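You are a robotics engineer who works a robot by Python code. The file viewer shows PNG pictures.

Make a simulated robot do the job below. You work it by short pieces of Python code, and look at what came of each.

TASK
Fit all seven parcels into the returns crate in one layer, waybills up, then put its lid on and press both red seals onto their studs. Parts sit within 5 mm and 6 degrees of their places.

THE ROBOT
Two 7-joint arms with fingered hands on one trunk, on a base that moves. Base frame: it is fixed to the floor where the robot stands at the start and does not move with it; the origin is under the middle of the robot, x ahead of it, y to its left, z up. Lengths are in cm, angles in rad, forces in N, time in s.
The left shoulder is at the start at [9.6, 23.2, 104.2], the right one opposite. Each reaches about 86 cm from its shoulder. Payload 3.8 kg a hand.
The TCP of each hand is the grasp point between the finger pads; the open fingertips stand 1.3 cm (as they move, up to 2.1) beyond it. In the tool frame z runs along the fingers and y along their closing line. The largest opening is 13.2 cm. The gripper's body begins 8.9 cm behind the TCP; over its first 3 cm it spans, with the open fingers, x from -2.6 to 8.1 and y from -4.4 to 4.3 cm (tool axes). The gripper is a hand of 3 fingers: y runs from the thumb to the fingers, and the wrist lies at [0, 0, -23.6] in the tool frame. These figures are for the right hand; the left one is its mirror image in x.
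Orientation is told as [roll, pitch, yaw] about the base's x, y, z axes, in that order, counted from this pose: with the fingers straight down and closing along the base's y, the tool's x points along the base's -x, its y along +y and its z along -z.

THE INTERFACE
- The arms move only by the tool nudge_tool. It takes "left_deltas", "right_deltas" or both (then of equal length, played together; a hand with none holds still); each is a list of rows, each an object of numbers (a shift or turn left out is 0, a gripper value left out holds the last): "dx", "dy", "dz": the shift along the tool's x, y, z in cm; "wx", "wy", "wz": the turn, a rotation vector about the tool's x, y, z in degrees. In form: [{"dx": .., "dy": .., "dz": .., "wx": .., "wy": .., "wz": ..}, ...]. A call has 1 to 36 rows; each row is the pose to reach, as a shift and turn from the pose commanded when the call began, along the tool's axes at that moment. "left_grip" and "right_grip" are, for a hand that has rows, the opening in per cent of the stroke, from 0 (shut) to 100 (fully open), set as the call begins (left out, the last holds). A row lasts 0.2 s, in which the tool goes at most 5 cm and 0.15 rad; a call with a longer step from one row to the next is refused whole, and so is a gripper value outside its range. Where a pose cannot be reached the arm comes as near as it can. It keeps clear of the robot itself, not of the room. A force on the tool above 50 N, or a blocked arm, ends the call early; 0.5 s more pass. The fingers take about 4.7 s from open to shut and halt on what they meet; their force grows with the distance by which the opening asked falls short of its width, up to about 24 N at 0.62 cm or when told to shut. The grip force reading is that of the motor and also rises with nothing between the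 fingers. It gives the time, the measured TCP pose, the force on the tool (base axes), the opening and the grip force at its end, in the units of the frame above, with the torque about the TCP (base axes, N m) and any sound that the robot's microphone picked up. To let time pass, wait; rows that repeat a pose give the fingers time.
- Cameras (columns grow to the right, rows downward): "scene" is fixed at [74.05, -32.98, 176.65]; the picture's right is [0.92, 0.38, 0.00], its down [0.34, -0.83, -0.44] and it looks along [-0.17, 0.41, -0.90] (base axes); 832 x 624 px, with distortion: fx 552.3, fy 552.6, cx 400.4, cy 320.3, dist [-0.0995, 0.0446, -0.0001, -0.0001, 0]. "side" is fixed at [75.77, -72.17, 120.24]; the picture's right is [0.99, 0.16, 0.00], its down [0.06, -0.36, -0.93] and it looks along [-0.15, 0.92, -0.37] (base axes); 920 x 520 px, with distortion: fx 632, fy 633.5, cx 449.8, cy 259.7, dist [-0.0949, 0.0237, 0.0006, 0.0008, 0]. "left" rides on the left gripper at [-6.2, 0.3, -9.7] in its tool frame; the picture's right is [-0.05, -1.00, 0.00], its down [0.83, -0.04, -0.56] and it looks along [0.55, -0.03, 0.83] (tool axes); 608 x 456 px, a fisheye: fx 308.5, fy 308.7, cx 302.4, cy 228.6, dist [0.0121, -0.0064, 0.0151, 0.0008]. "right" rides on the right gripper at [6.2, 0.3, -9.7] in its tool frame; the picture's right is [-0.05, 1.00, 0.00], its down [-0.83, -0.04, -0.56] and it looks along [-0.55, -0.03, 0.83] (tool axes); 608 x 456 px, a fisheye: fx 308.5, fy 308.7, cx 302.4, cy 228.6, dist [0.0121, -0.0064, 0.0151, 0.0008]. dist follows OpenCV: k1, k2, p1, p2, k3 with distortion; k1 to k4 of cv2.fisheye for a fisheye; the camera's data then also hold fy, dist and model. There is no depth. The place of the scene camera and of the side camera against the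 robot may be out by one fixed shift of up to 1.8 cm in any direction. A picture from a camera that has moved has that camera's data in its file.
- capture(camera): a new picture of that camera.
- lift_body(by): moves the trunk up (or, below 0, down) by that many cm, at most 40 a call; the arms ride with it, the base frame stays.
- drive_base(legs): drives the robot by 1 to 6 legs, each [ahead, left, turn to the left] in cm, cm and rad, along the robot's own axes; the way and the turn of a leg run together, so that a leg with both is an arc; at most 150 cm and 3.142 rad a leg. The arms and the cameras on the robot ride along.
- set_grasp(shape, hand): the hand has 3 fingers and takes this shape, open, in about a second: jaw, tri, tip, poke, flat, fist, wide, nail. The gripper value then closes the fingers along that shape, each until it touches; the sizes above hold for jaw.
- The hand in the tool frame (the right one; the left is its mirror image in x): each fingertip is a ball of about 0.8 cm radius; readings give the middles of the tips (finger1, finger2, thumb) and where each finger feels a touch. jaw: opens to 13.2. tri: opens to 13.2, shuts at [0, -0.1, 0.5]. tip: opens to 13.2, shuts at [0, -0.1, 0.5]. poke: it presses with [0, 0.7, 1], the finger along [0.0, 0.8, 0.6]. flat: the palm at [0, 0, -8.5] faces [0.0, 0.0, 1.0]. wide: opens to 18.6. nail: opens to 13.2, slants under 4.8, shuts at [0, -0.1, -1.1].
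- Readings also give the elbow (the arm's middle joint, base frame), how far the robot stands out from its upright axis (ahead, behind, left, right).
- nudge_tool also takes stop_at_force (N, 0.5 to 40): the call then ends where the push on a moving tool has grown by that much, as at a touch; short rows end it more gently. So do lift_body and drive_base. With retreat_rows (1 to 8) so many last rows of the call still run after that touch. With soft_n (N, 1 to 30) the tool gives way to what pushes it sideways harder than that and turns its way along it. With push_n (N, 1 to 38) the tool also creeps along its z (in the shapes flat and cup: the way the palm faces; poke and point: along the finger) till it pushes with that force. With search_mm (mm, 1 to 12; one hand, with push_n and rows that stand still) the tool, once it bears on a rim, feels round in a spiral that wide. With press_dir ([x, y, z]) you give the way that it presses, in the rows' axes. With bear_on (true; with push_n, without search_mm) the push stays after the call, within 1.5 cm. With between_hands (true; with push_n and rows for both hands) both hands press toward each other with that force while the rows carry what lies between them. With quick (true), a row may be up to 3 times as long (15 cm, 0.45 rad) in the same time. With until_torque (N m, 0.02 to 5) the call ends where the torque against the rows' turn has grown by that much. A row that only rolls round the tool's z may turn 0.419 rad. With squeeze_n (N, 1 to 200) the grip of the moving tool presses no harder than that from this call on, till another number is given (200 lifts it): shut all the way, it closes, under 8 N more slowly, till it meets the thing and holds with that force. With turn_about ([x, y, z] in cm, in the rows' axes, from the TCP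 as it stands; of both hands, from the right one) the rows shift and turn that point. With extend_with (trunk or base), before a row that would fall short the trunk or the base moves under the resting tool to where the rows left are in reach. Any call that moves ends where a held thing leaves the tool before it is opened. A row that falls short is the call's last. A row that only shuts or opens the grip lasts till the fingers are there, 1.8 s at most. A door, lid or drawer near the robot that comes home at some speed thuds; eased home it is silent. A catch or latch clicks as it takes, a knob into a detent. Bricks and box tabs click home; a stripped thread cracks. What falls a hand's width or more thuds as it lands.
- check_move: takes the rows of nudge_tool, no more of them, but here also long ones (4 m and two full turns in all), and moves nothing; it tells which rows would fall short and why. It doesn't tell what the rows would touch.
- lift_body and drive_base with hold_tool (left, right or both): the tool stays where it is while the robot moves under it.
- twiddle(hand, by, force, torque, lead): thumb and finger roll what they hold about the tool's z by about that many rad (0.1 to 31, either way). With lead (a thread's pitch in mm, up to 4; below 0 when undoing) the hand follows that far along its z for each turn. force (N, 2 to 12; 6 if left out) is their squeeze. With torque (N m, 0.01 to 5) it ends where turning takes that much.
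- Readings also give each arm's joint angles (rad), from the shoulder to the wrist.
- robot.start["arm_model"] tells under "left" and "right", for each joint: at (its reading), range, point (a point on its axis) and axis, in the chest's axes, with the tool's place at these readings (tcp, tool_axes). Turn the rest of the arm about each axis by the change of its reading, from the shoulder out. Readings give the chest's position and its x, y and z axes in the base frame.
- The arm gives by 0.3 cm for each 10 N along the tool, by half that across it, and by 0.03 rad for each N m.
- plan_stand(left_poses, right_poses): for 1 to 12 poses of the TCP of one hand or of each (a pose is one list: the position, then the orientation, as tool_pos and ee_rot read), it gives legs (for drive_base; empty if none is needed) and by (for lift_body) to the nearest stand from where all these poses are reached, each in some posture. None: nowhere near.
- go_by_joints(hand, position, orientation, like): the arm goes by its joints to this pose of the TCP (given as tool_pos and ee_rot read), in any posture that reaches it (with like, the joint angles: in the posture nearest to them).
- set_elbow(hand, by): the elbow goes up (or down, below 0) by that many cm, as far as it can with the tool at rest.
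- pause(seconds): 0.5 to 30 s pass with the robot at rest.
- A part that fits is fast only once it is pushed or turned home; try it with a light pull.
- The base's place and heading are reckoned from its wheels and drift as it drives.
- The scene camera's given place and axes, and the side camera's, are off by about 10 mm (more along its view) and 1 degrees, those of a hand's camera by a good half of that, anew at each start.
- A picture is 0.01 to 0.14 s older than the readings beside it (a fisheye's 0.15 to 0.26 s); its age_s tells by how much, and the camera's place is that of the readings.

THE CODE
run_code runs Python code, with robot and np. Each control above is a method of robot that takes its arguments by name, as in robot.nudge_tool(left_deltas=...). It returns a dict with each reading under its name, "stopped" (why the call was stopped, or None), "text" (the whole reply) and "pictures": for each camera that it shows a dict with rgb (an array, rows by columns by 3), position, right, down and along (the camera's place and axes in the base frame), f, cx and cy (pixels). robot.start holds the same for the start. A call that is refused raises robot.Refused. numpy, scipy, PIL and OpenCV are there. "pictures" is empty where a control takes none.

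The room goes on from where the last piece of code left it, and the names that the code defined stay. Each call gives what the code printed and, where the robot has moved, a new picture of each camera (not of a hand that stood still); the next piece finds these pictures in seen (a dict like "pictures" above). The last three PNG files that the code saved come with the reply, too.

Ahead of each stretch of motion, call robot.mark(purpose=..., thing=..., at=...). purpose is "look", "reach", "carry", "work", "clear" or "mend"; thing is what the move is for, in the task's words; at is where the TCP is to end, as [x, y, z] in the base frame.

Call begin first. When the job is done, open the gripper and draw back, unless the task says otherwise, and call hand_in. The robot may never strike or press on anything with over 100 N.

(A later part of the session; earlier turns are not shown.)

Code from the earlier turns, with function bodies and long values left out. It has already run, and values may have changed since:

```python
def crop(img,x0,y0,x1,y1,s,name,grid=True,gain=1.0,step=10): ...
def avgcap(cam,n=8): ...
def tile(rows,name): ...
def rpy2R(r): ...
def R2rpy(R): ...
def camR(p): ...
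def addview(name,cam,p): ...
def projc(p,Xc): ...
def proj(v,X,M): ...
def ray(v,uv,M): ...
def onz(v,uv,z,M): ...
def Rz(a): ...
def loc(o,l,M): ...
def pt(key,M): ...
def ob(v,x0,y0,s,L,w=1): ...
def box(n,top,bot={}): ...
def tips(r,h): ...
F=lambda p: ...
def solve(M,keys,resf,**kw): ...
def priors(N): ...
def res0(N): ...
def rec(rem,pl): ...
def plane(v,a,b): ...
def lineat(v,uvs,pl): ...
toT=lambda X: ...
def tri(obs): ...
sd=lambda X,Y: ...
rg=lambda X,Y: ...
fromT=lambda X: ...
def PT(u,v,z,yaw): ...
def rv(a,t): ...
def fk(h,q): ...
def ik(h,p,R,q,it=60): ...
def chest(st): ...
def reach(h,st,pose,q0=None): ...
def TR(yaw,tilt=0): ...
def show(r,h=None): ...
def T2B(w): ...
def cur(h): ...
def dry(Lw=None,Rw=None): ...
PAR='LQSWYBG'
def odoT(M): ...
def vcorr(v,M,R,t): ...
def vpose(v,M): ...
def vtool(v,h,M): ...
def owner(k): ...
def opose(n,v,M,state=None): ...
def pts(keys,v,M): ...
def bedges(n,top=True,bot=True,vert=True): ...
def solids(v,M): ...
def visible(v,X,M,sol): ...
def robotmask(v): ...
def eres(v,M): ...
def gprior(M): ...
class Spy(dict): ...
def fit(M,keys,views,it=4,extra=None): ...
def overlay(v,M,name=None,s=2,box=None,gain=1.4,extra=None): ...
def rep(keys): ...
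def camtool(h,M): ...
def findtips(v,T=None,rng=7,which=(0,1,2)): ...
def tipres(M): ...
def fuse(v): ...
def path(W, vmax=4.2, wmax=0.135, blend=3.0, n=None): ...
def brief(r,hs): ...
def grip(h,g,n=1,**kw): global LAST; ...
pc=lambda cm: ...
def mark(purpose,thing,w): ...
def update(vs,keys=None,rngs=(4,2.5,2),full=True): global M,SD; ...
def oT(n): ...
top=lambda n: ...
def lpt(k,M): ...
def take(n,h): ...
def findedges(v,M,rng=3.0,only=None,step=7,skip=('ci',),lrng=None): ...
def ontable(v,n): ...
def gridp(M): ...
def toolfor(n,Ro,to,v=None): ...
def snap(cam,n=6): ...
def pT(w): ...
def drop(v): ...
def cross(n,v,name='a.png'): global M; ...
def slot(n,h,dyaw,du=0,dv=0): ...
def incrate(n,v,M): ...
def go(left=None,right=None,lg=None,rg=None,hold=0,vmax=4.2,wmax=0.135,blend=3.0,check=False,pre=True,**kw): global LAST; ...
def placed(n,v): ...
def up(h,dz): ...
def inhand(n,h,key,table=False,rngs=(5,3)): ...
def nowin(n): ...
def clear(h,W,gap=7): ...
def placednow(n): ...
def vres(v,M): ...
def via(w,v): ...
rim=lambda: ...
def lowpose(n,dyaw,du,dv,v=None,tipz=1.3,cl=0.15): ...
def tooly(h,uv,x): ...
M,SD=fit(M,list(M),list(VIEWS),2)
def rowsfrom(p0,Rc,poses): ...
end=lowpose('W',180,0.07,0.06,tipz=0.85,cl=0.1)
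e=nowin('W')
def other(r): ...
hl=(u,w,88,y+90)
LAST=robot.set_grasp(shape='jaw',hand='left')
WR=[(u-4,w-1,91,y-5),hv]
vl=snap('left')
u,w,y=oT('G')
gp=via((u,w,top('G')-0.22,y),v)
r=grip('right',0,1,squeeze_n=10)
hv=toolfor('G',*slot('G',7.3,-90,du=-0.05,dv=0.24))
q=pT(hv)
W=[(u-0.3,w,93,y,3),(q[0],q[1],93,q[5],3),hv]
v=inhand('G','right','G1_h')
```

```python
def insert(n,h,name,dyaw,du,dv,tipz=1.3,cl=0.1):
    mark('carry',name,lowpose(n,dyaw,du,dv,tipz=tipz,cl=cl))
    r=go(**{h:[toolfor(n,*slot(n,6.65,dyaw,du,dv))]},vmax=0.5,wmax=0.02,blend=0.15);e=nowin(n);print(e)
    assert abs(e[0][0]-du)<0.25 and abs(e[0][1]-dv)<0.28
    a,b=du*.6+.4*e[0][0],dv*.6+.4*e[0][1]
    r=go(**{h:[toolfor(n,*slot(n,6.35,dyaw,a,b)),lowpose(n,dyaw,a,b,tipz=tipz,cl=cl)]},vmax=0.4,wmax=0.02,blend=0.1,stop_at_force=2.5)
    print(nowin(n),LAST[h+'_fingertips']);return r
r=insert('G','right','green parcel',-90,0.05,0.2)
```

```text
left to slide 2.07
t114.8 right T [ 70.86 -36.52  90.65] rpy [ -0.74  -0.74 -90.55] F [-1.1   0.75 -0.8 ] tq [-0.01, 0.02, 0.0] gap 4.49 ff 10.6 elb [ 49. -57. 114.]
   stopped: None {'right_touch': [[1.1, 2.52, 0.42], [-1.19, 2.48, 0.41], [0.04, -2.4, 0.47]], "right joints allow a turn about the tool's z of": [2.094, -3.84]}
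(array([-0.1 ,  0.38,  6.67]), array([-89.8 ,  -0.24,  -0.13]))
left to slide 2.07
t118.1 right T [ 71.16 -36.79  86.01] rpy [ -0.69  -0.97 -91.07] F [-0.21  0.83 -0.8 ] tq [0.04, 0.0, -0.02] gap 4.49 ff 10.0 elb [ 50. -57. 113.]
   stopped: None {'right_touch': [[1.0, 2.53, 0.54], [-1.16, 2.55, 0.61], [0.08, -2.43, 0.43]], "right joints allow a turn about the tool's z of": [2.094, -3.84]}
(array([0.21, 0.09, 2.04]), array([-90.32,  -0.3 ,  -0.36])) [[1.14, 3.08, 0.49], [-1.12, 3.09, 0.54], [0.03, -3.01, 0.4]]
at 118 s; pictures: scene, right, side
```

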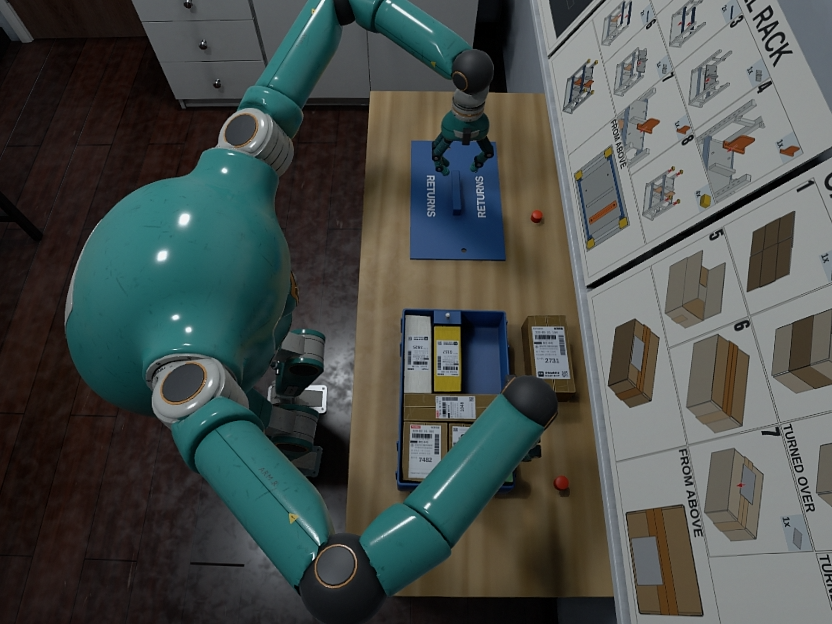

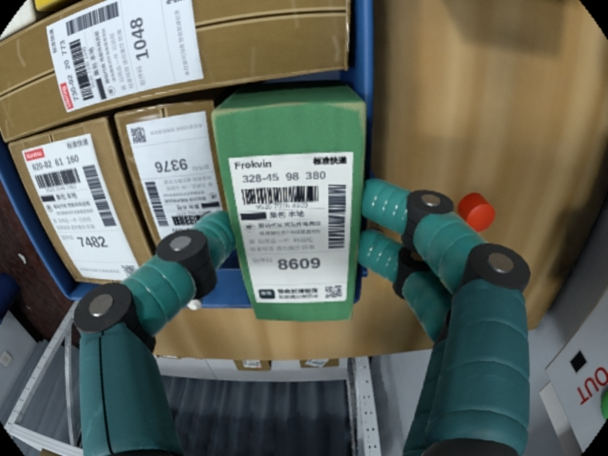

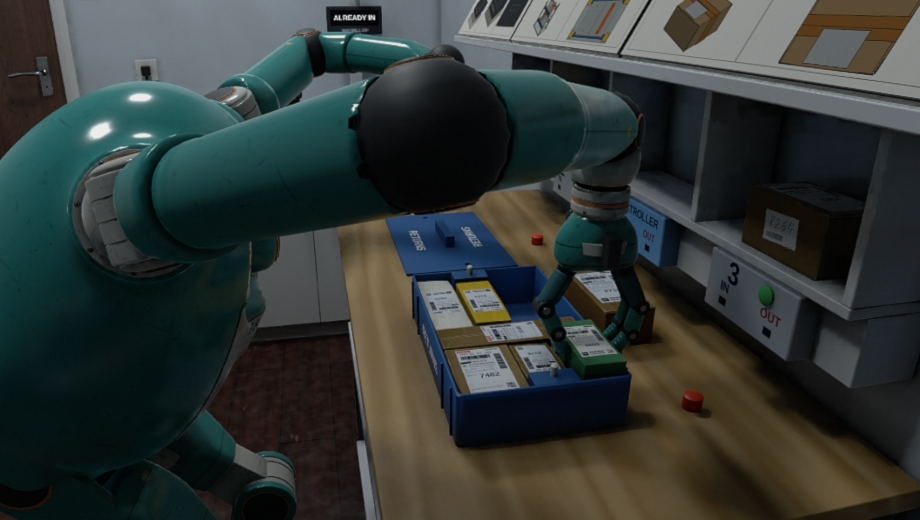

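```python
placednow('G')
mark('clear','green parcel',up('right',4));r=grip('right',pc(5.6),1);other(r)
go(right=[up('right',4.0)],vmax=3)
v=snap('right');update([v],['G_p'],rngs=(6,4),full=False);update([v],rngs=(2.5,));print([(n,incrate(n,v,M)[0][:2],incrate(n,v,M)[1][:1]) for n in 'LYSQWG']);overlay(v,M,'a.png',s=1.5,box=(0,0,608,300))
u,w,y=oT('B');hv=(u-1.2,w,87.3,y,22)
mark('reach','big brown parcel',hv)
LAST=robot.set_grasp(shape='wide',hand='right')
WR=[(77,-22,89.5,-12,17),hv];assert clear('right',WR,18)>1.5
go(right=WR,rg=100*17/18.6,hold=1)
v=snap('right');update([v],rngs=(6,4,2.5));rep(['B','v_'+v,'cam_right']);overlay(v,M,'b.png',s=1.5);print(LAST['right_fingertips'])
```

```text
t119.1 right T [ 71.17 -36.85  86.  ] rpy [ -0.86  -0.74 -90.95] F [-0.71  0.38 -1.  ] tq [-0.03, -0.01, 0.0] gap 5.5 ff 0.0 elb [ 50. -57. 113.]
   stopped: None {'left_mean force': [-0.21, 0.03, 0.11], 'right_mean force': [-0.3, 0.08, -0.26], "right joints allow a turn about the tool's z of": [2.094, -3.84]}
   tips [[1.18, 3.64, 0.53], [-1.15, 3.51, 0.47], [-0.01, -3.71, 0.44]]
[]
t120.4 right T [ 70.95 -36.72  89.94] rpy [ -0.86  -0.74 -90.95] F [-0.44 -0.58  0.2 ] tq [-0.04, -0.03, 0.02] gap 5.53 ff 0.1 elb [ 50. -57. 114.]
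   stopped: None {"right joints allow a turn about the tool's z of": [2.094, -3.84]}
edges [533] med [0.84]
edges [534] med [0.63]
[('L', array([0.03, 0.19]), array([-89.87])), ('Y', array([ 0.01, -0.01]), array([90.35])), ('S', array([0.02, 0.2 ]), array([-0.21])), ('Q', array([0.16, 0.27]), array([-0.43])), ('W', array([-0.07, -0.37]), array([-179.17])), ('G', array([0.23, 0.29]), array([-89.45]))]
clearance shelf/back [2.59 3.21] end [3.46 5.9 ] q [ 2.32  0.86 -1.59  1.59  1.5  -1.29 -0.34]
t124.8 right T [ 80.96 -18.31  87.31] rpy [  0.11 -21.94   0.43] F [-1.11 -0.64  0.  ] tq [0.02, 0.01, -0.03] gap 16.91 ff 0.1 elb [ 58. -44. 113.]
   stopped: None {"right joints allow a turn about the tool's z of": [3.316, -2.618]}
edges [333] med [0.29]
B [ 82.17 -18.32] 0.49 [ 7.37 15.11  5.62] sd [0.02 0.02]
v_right49 [ 0.1   0.01 -0.01] [-0.22  0.23  0.03] sd [0.03 0.03 0.02]
cam_right [ 0.25 -0.49 -0.17] [-0.3   0.45 -0.17] sd [0.02 0.02 0.03]
[[1.26, 9.32, -0.75], [-1.16, 9.35, -0.7], [0.01, -9.42, -0.8]]
at 125 s; pictures: scene, right, side, a.png, b.png
```

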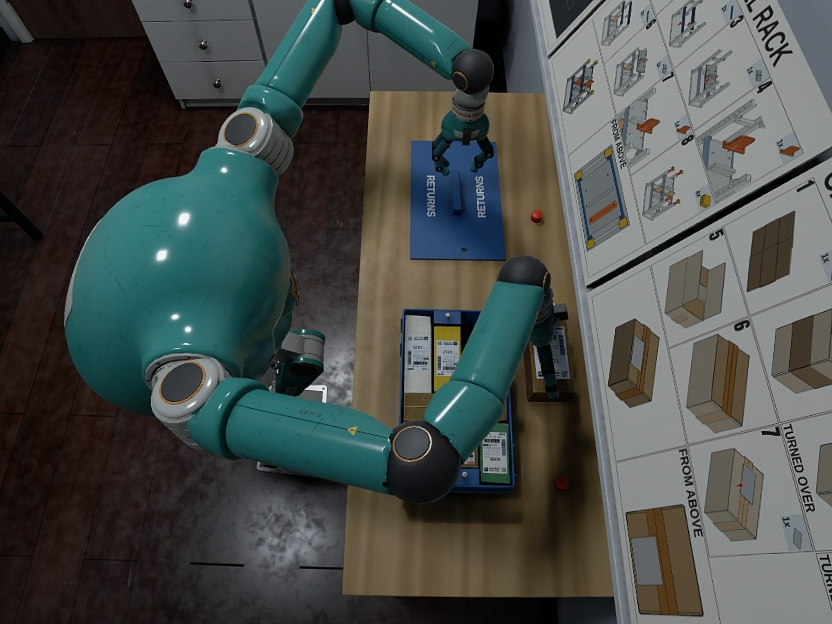

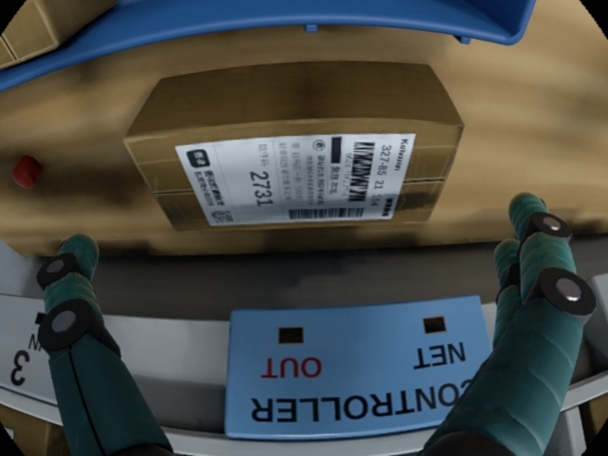

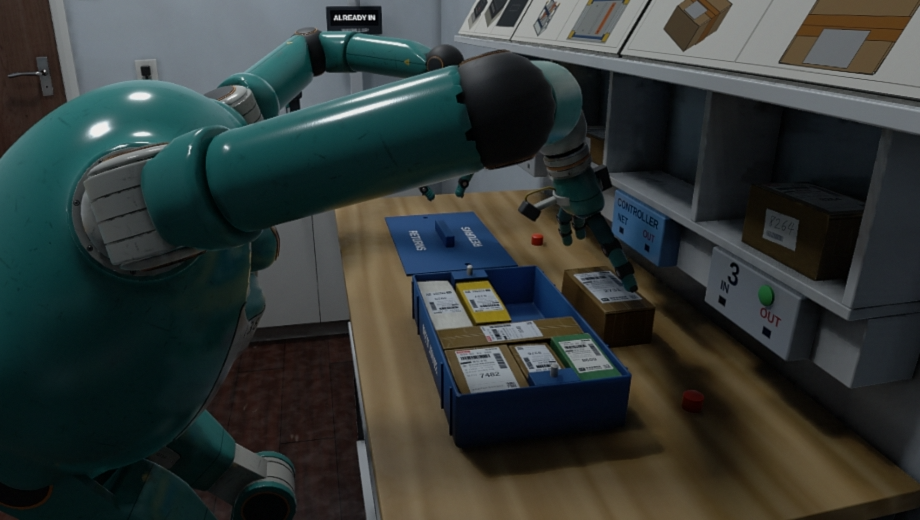

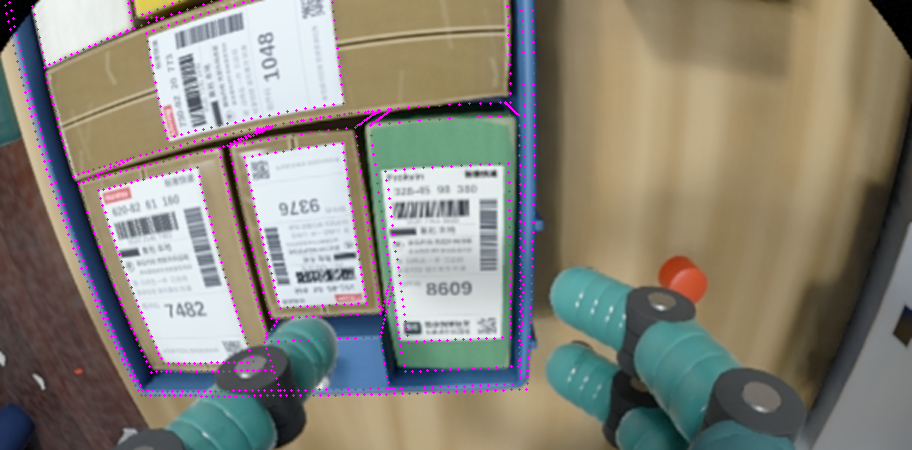

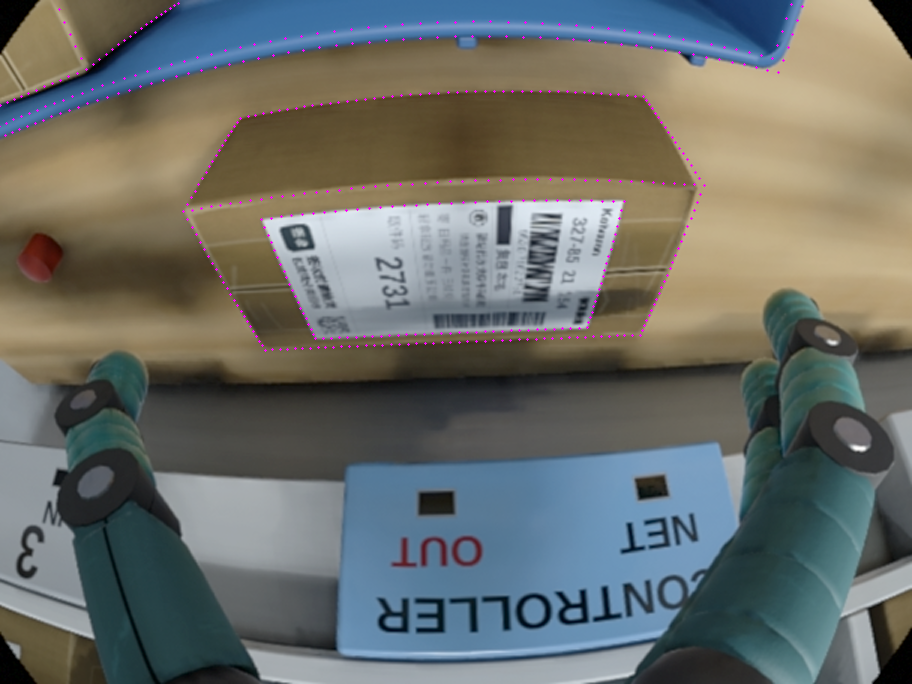

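```python
u,w,y=oT('B');gp=via((u-0.02,w,top('B')-1.0,y,3),v);W=[via((u-0.1,w,84.8,y,13),v),gp];assert clear('right',W,17)>0.5
mark('reach','big brown parcel',gp)
r=go(right=W,vmax=1.2,wmax=0.05,blend=0.8,stop_at_force=5);print(pT(gp));assert not r['stopped']
r=grip('right',0,1,squeeze_n=14)
take('B','right');v=inhand('B','right','B0_h')
assert len(r['right_touch'])==3
hv=toolfor('B',*slot('B',7.4,0,du=-0.05,dv=0.0));q=pT(hv);print(q)
mark('carry','big brown parcel',hv)
p,R=cur('right');r=go(right=[(p+fromT([-0.4,0,1.1]),R)],vmax=1,hold=2)
v=inhand('B','right','B1_h')
W=[(81,w,85.5,y,12),(80,w,89,y,17),(79,w,92.8,y,17),(q[0],q[1],92.6,q[5],3),hv];clear('right',W,15);go(right=W,check=True)
```

```text
clearance shelf/back [2.38 1.24] end [3.58 1.24] q [ 2.22  0.68 -1.56  1.14  1.77 -1.43 -0.68]
t127.3 right T [ 82.1  -18.17  82.85] rpy [-0.29 -3.32  0.49] F [ 0.35  0.08 -0.6 ] tq [0.04, 0.02, 0.0] gap 16.91 ff 0.1 elb [ 60. -40. 109.]
   stopped: None {"right joints allow a turn about the tool's z of": [4.014, -2.269]}
[ 82.07 -18.22  82.72   0.1   -3.33   0.41]
t128.8 right T [ 82.19 -18.32  82.82] rpy [-0.17 -3.55  0.43] F [ 1.23 -0.7   2.3 ] tq [0.0, 0.01, 0.01] gap 15.27 ff 13.3 elb [ 60. -40. 109.]
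   stopped: None {'left_mean force': [0.09, 0.2, -0.01], 'right_mean force': [0.07, -0.67, 1.42], 'right_touch': [[1.14, 7.63, -0.94], [-1.16, 7.72, -0.78], [-0.08, -7.58, -0.8]], "right joints allow a turn about the tool's z of": [4.014, -2.269]}
   tips [[1.17, 8.32, -0.08], [-1.14, 8.43, -0.1], [0.02, -8.44, -0.09]]
edges [346] med [0.28]
edges [342] med [0.27]
B0_h [0.29 0.06 4.8 ] [-0.36  3.4  -0.08] sd [0.02 0.02 0.04]
v_right50 [0.04 0.01 0.03] [-0.    0.01  0.07] sd [0.03 0.04 0.04]
[ 69.9  -18.67  90.71  -0.36  -3.4   -0.64]
t130.1 right T [ 81.88 -18.38  83.93] rpy [-0.17 -3.38  0.55] F [ 0.17  0.15 -2.3 ] tq [0.01, 0.01, -0.04] gap 15.21 ff 14.0 elb [ 60. -40. 109.]
   stopped: None {'left_mean force': [0.13, 0.48, 0.02], 'right_mean force': [0.63, 0.09, -1.88], 'right_touch': [[1.23, 7.7, -0.97], [-1.16, 7.68, -0.77], [-0.01, -7.63, -0.77]], "right joints allow a turn about the tool's z of": [4.014, -2.269]}
edges [366] med [0.25]
edges [358] med [0.22]
B1_h [0.19 0.06 4.85] [-0.38  2.32 -0.06] sd [0.02 0.02 0.04]
v_right51 [-0.03  0.01  0.01] [ 0.    0.04 -0.17] sd [0.03 0.03 0.03]
clearance shelf/back [0.91 1.73] end [ 5.33 13.43] q [ 2.36  0.93 -1.49  1.72  1.85 -1.51 -0.3 ]
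8 every row is in reach
at 130 s; pictures: scene, right, side
```

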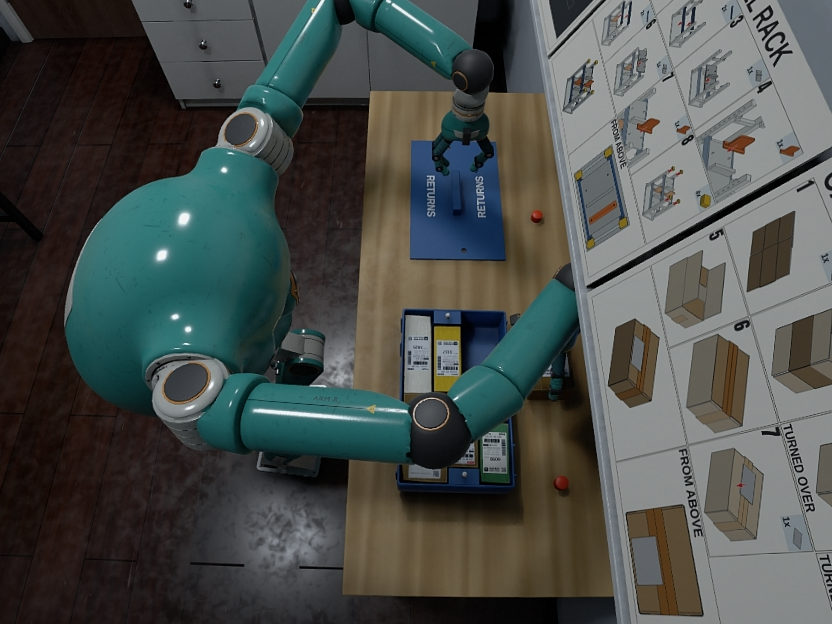

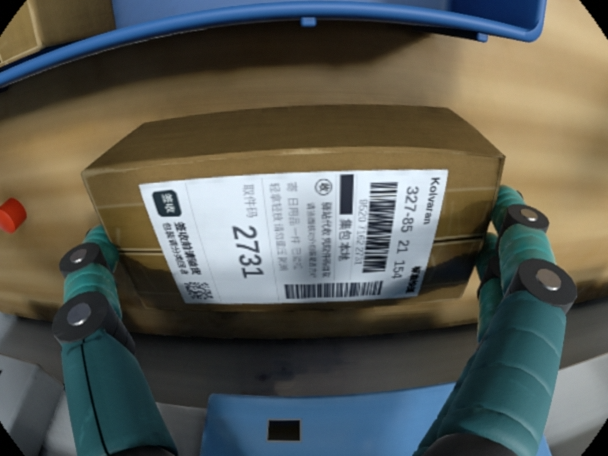

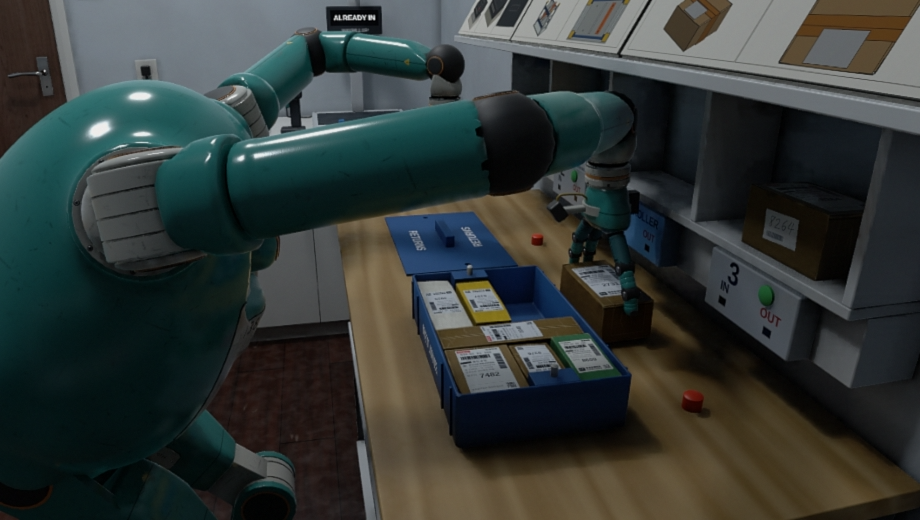

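```python
hv=toolfor('B',*slot('B',7.4,0,du=-0.05,dv=0.0));q=pT(hv)
W=[(80.5,w,84.8,y,12),(79.9,w,86.2,y,19),(79.3,w,92.6,y,19),(q[0],q[1],92.4,q[5],3),hv];assert clear('right',W,15)>1.6
go(right=W,hold=2,vmax=2,wmax=0.06,blend=1.5)
v=inhand('B','right','B2_h');cross('B',v);print(nowin('B'));print([(n,incrate(n,v,M)[0][:2],incrate(n,v,M)[1][:1]) for n in 'LY']);overlay(v,M,'b.png',s=2,box=(0,0,608,330));
```

```text
clearance shelf/back [2.17 1.8 ] end [ 4.89 13.23] q [ 2.36  0.92 -1.49  1.7   1.87 -1.52 -0.32]
t134.0 right T [ 69.92 -18.49  90.88] rpy [-0.29 -2.41 -0.6 ] F [-0.05 -0.41 -2.6 ] tq [-0.02, 0.02, -0.01] gap 15.26 ff 14.2 elb [ 56. -45. 115.]
   stopped: None {'left_mean force': [-0.03, -0.08, -0.18], 'right_mean force': [0.02, 0.25, -2.41], 'right_touch': [[1.25, 7.72, -0.85], [-1.17, 7.71, -0.8], [0.06, -7.57, -0.76]], "right joints allow a turn about the tool's z of": [3.665, -2.618]}
edges [708] med [0.38]
edges [702] med [0.33]
B2_h [0.21 0.1  4.87] [-0.39  2.51 -0.07] sd [0.02 0.02 0.04]
v_right52 [ 0.02  0.   -0.08] [ 0.06 -0.02  0.04] sd [0.02 0.02 0.02]
hand cam [-0.09  0.2   7.4 ] [0.18 0.06 0.19]  fixed cams [-0.02  0.18  7.38] [ 0.06 -0.15 -0.05]
(array([-0.03,  0.21,  7.5 ]), array([0.05, 0.1 , 0.1 ]))
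[('L', array([0.04, 0.18]), array([-89.89])), ('Y', array([ 0.01, -0.  ]), array([90.28]))]
at 134 s; pictures: scene, right, side, a.png, b.png
```

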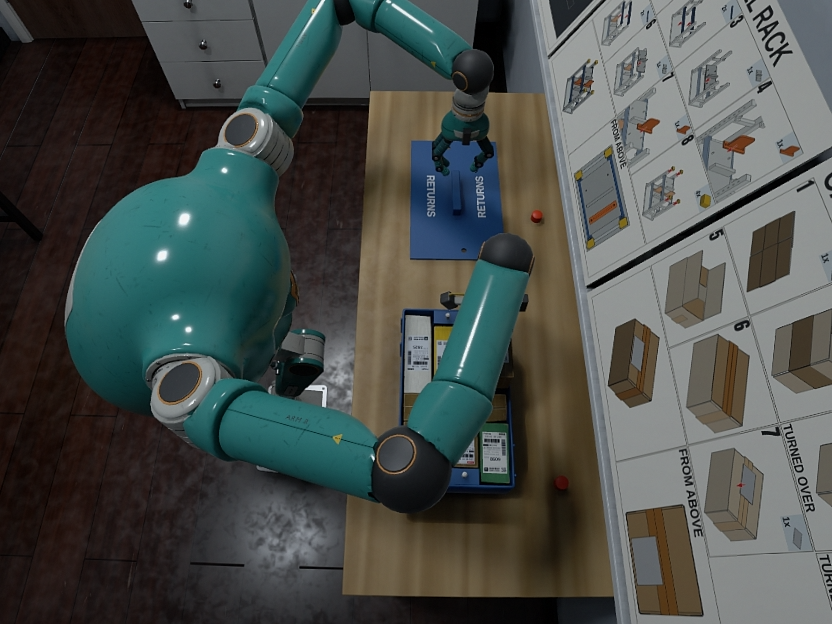

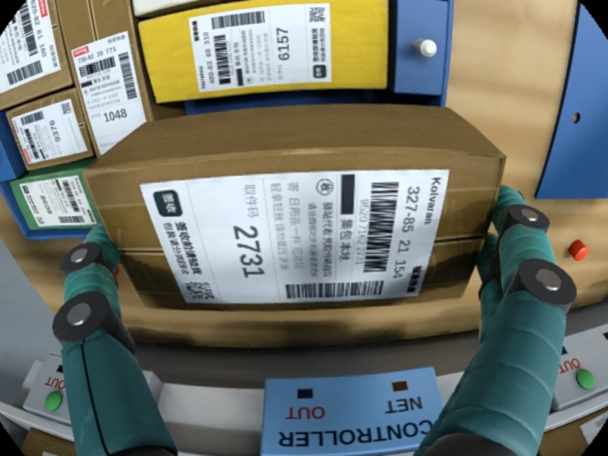

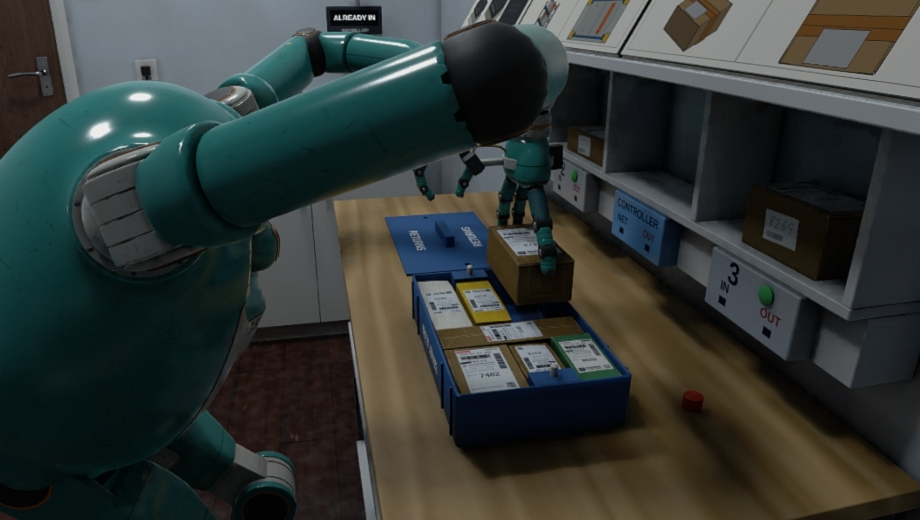

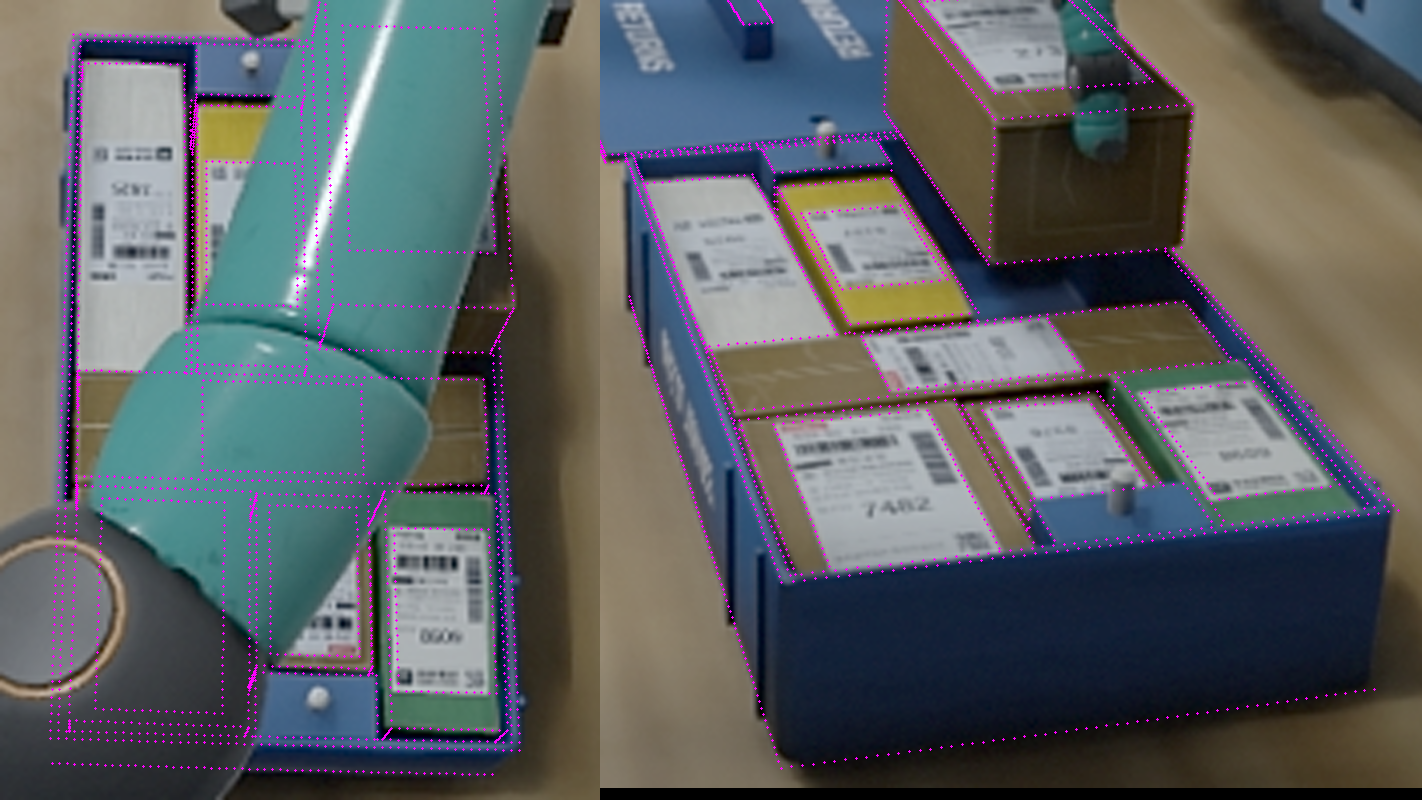

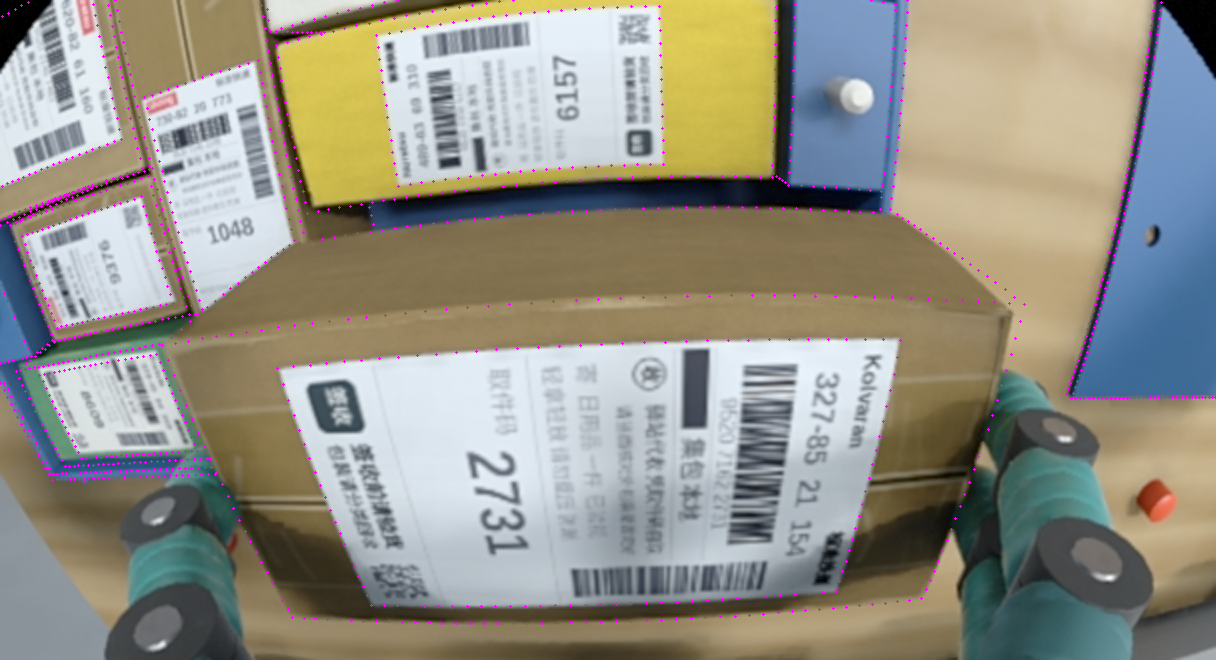

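```python
r=insert('B','right','big brown parcel',0,-0.03,0.02,tipz=0.8,cl=0.15)
```

```text
left to slide 2.19
t135.1 right T [ 69.69 -18.53  89.99] rpy [-0.29 -2.41 -0.48] F [-0.78 -0.34 -2.  ] tq [0.0, 0.01, -0.02] gap 15.26 ff 13.7 elb [ 57. -46. 115.]
   stopped: None {'right_touch': [[1.27, 7.7, -0.98], [-1.19, 7.61, -0.76], [-0.02, -7.58, -0.78]], "right joints allow a turn about the tool's z of": [3.665, -2.618]}
(array([-0.26,  0.17,  6.61]), array([0.16, 0.1 , 0.1 ]))
left to slide 2.19
t136.8 right T [ 69.85 -18.85  88.84] rpy [-0.92 -2.41 -0.89] F [ 0.46  0.36 -1.8 ] tq [-0.09, -0.07, -0.04] gap 15.27 ff 14.0 elb [ 57. -46. 114.]
   stopped: stopped in row 6 (right hand): the force on the tool changed by as much as was asked; the commanded pose now lies on the row's line, as far along as the tool got {'right_touch': [[1.12, 7.75, -0.91], [-1.1, 7.72, -0.77], [0.08, -7.56, -0.86]], "right joints allow a turn about the tool's z of": [3.665, -2.618], 'stopped in row 6 (right hand)': "the force on the tool changed by as much as was asked; the commanded pose now lies on the row's line, as far along as the tool got"}
(array([-0.11, -0.2 ,  5.46]), array([-0.27,  0.1 , -0.52])) [[1.19, 8.51, -0.18], [-1.14, 8.43, -0.1], [0.02, -8.3, -0.06]]
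at 137 s; pictures: scene, right, side
```

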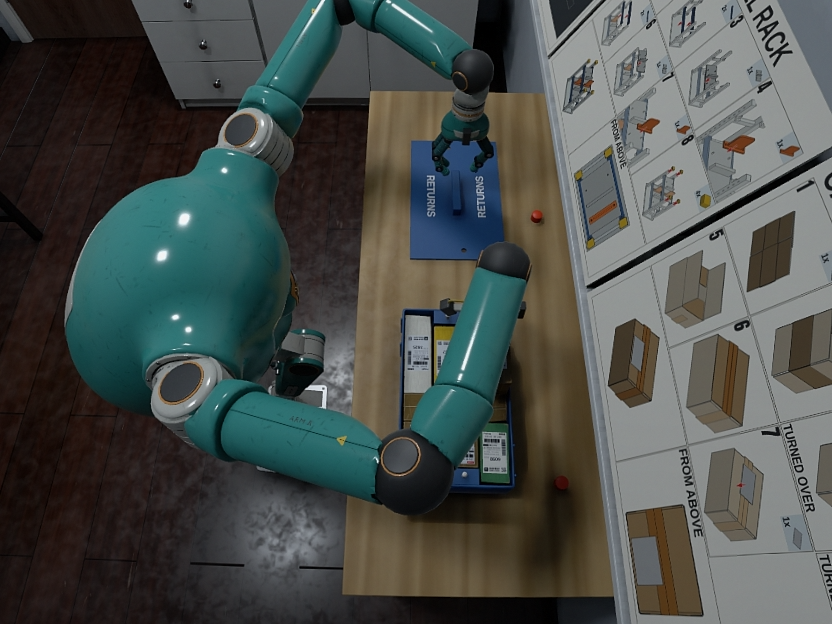

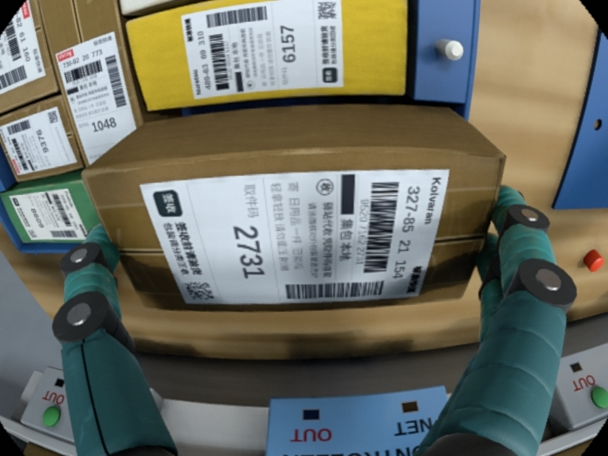

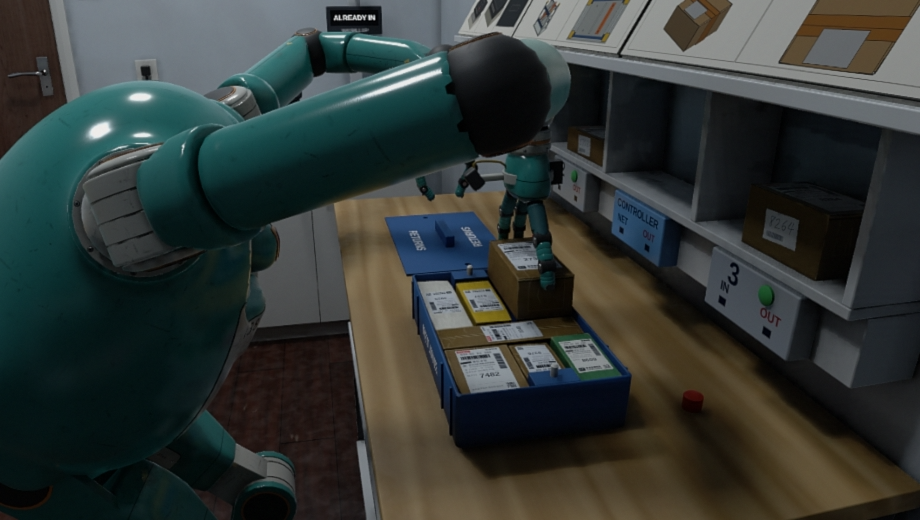

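```python
v=inhand('B','right','B3_h');print(incrate('B',v,M),nowin('B'),incrate('L',v,M))
mark('carry','big brown parcel',lowpose('B',0,-0.05,0.06,tipz=0.8,cl=0.15))
r=go(right=[toolfor('B',*slot('B',5.62,0,-0.07,0.08)),lowpose('B',0,-0.07,0.08,tipz=0.8,cl=0.15)],vmax=0.3,wmax=0.02,blend=0.05,stop_at_force=3)
print(nowin('B'))
```

```text
edges [688] med [0.32]
edges [683] med [0.3]
B3_h [0.19 0.09 4.86] [-0.28  2.25 -0.07] sd [0.02 0.02 0.04]
v_right55 [ 0.07  0.08 -0.07] [-0.06 -0.04 -0.02] sd [0.02 0.02 0.02]
(array([-0.  , -0.2 ,  5.45]), array([-0.32, -0.22, -0.74])) (array([-0.08, -0.21,  5.47]), array([-0.27, -0.16, -0.64])) (array([0.04, 0.17, 0.  ]), array([-89.88,   0.  ,  -0.  ]))
left to slide 2.2
left to slide 2.2
t140.2 right T [ 70.03 -18.53  85.58] rpy [ 0.17 -2.46 -0.6 ] F [ 0.17  0.15 -2.  ] tq [-0.02, -0.02, 0.02] gap 15.04 ff 14.2 elb [ 57. -46. 112.]
   stopped: None {'right_touch': [[1.19, 7.67, -0.82], [-1.09, 7.72, -0.68], [0.03, -7.66, -0.76]], "right joints allow a turn about the tool's z of": [3.84, -2.618]}
(array([0.1 , 0.2 , 2.21]), array([ 0.06, -0.22,  0.45]))
at 140 s; pictures: scene, right, side
```

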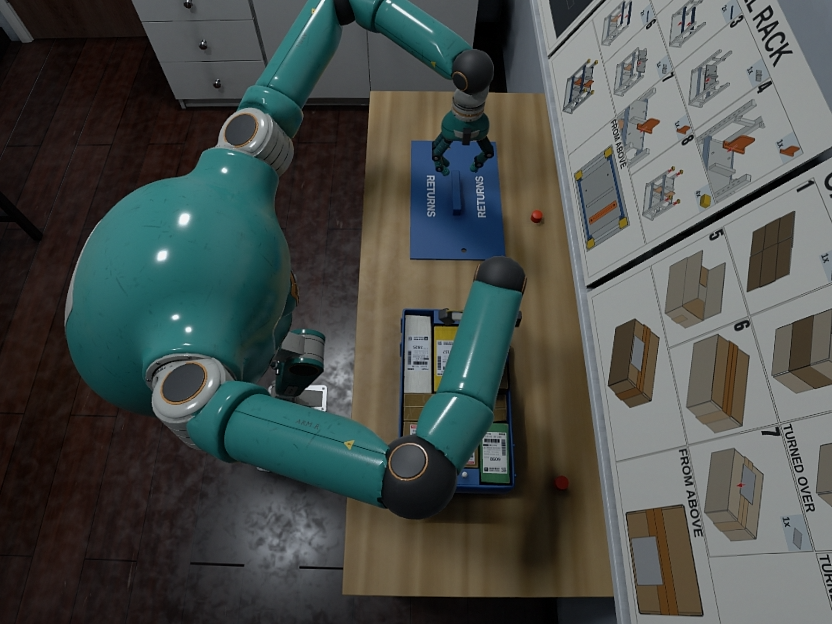

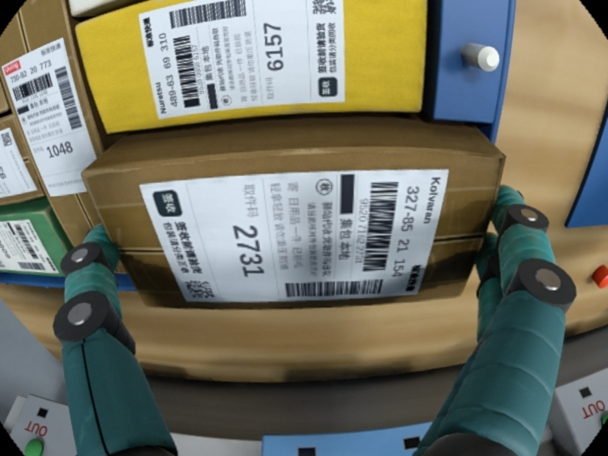

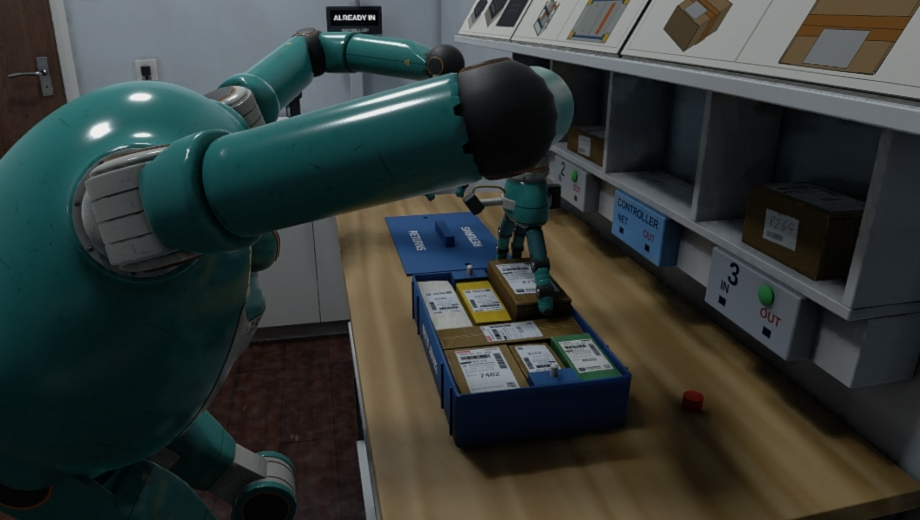

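```python
placednow('B')
mark('clear','big brown parcel',up('right',4));r=grip('right',100*16.4/18.6,1);other(r)
go(right=[up('right',4.2)],vmax=3)
v=snap('right');update([v],['B_p'],rngs=(6,4),full=False)
hv=(72,-51,88,0,3)
mark('reach','red seal',hv)
LAST=robot.set_grasp(shape='jaw',hand='right')
WR=[(71,-47,90,0,3),hv];assert clear('right',WR)>1.5
go(right=WR,rg=pc(4.4),hold=1)
v2=snap('right');vs=snap('scene',4);vd=snap('side',4);update([v,v2,vs,vd],rngs=(4,2.5))
print([(n,incrate(n,v,M)[0][:2],incrate(n,v,M)[1][:1]) for n in PAR]);rep(['crate','blk','lid','hd','v_'+v2])
tile([[overlay(vs,M,None,s=4,box=(385,300,535,500),gain=1.6),overlay(vd,M,None,s=3.5,box=(405,230,640,455),gain=1.6)]],'a.png')
```

```text
t141.4 right T [ 70.05 -18.54  85.61] rpy [ 0.17 -2.46 -0.71] F [-1.01  0.72  0.4 ] tq [0.0, -0.01, -0.02] gap 16.26 ff 0.2 elb [ 57. -46. 112.]
   stopped: None {'left_mean force': [-0.17, -0.09, 0.07], 'right_mean force': [0.04, -0.14, -0.72], "right joints allow a turn about the tool's z of": [3.84, -2.618]}
   tips [[1.2, 8.92, -0.5], [-1.19, 9.01, -0.47], [-0.01, -9.06, -0.62]]
[]
t142.7 right T [ 69.83 -18.67  89.85] rpy [ 0.23 -2.46 -0.71] F [-0.07 -0.19 -0.1 ] tq [-0.01, 0.0, -0.02] gap 16.26 ff 0.1 elb [ 57. -46. 114.]
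   stopped: None {"right joints allow a turn about the tool's z of": [3.665, -2.618]}
edges [694] med [0.4]
clearance shelf/back [ 3.59 11.54] end [ 3.59 11.54] q [ 2.19  1.6  -1.57  1.67  1.81 -1.49 -1.07]
t146.0 right T [ 71.98 -51.08  87.8 ] rpy [ 0.57 -3.04 -0.31] F [-0.26 -0.11  0.4 ] tq [0.0, -0.02, -0.01] gap 4.21 ff 0.1 elb [ 43. -63. 111.]
   stopped: None {"right joints allow a turn about the tool's z of": [4.014, -1.92]}
edges [690, 208, 436, 343] med [0.34, 0.41, 0.33, 0.35]
[('L', array([0.04, 0.16]), array([-89.85])), ('Q', array([0.16, 0.26]), array([-0.44])), ('S', array([0.01, 0.19]), array([-0.15])), ('W', array([-0.06, -0.37]), array([-179.11])), ('Y', array([0.01, 0.01]), array([90.21])), ('B', array([-0.18, -0.11]), array([1.09])), ('G', array([-0.02,  0.26]), array([-91.13]))]
crate [ 64.63 -26.44] -0.56 [18.42 31.45  6.52  0.31  0.41] sd [0.02 0.02]
blk [-1.32  1.28  4.94  2.59  6.5  14.31  7.94] [0.01 0.01 0.01 0.02 0.01 0.04 0.05]
lid [66.24 21.04] 0.35 [20.   33.03  0.39 -1.31  1.29 14.3 ] sd [0.02 0.02]
hd [ 1.63 10.89  2.28] [0.02 0.05 0.02]
v_right57 [-0.04  0.08 -0.05] [ 0.   -0.19 -0.01] sd [0.03 0.03 0.03]
at 146 s; pictures: scene, right, side, a.png
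```

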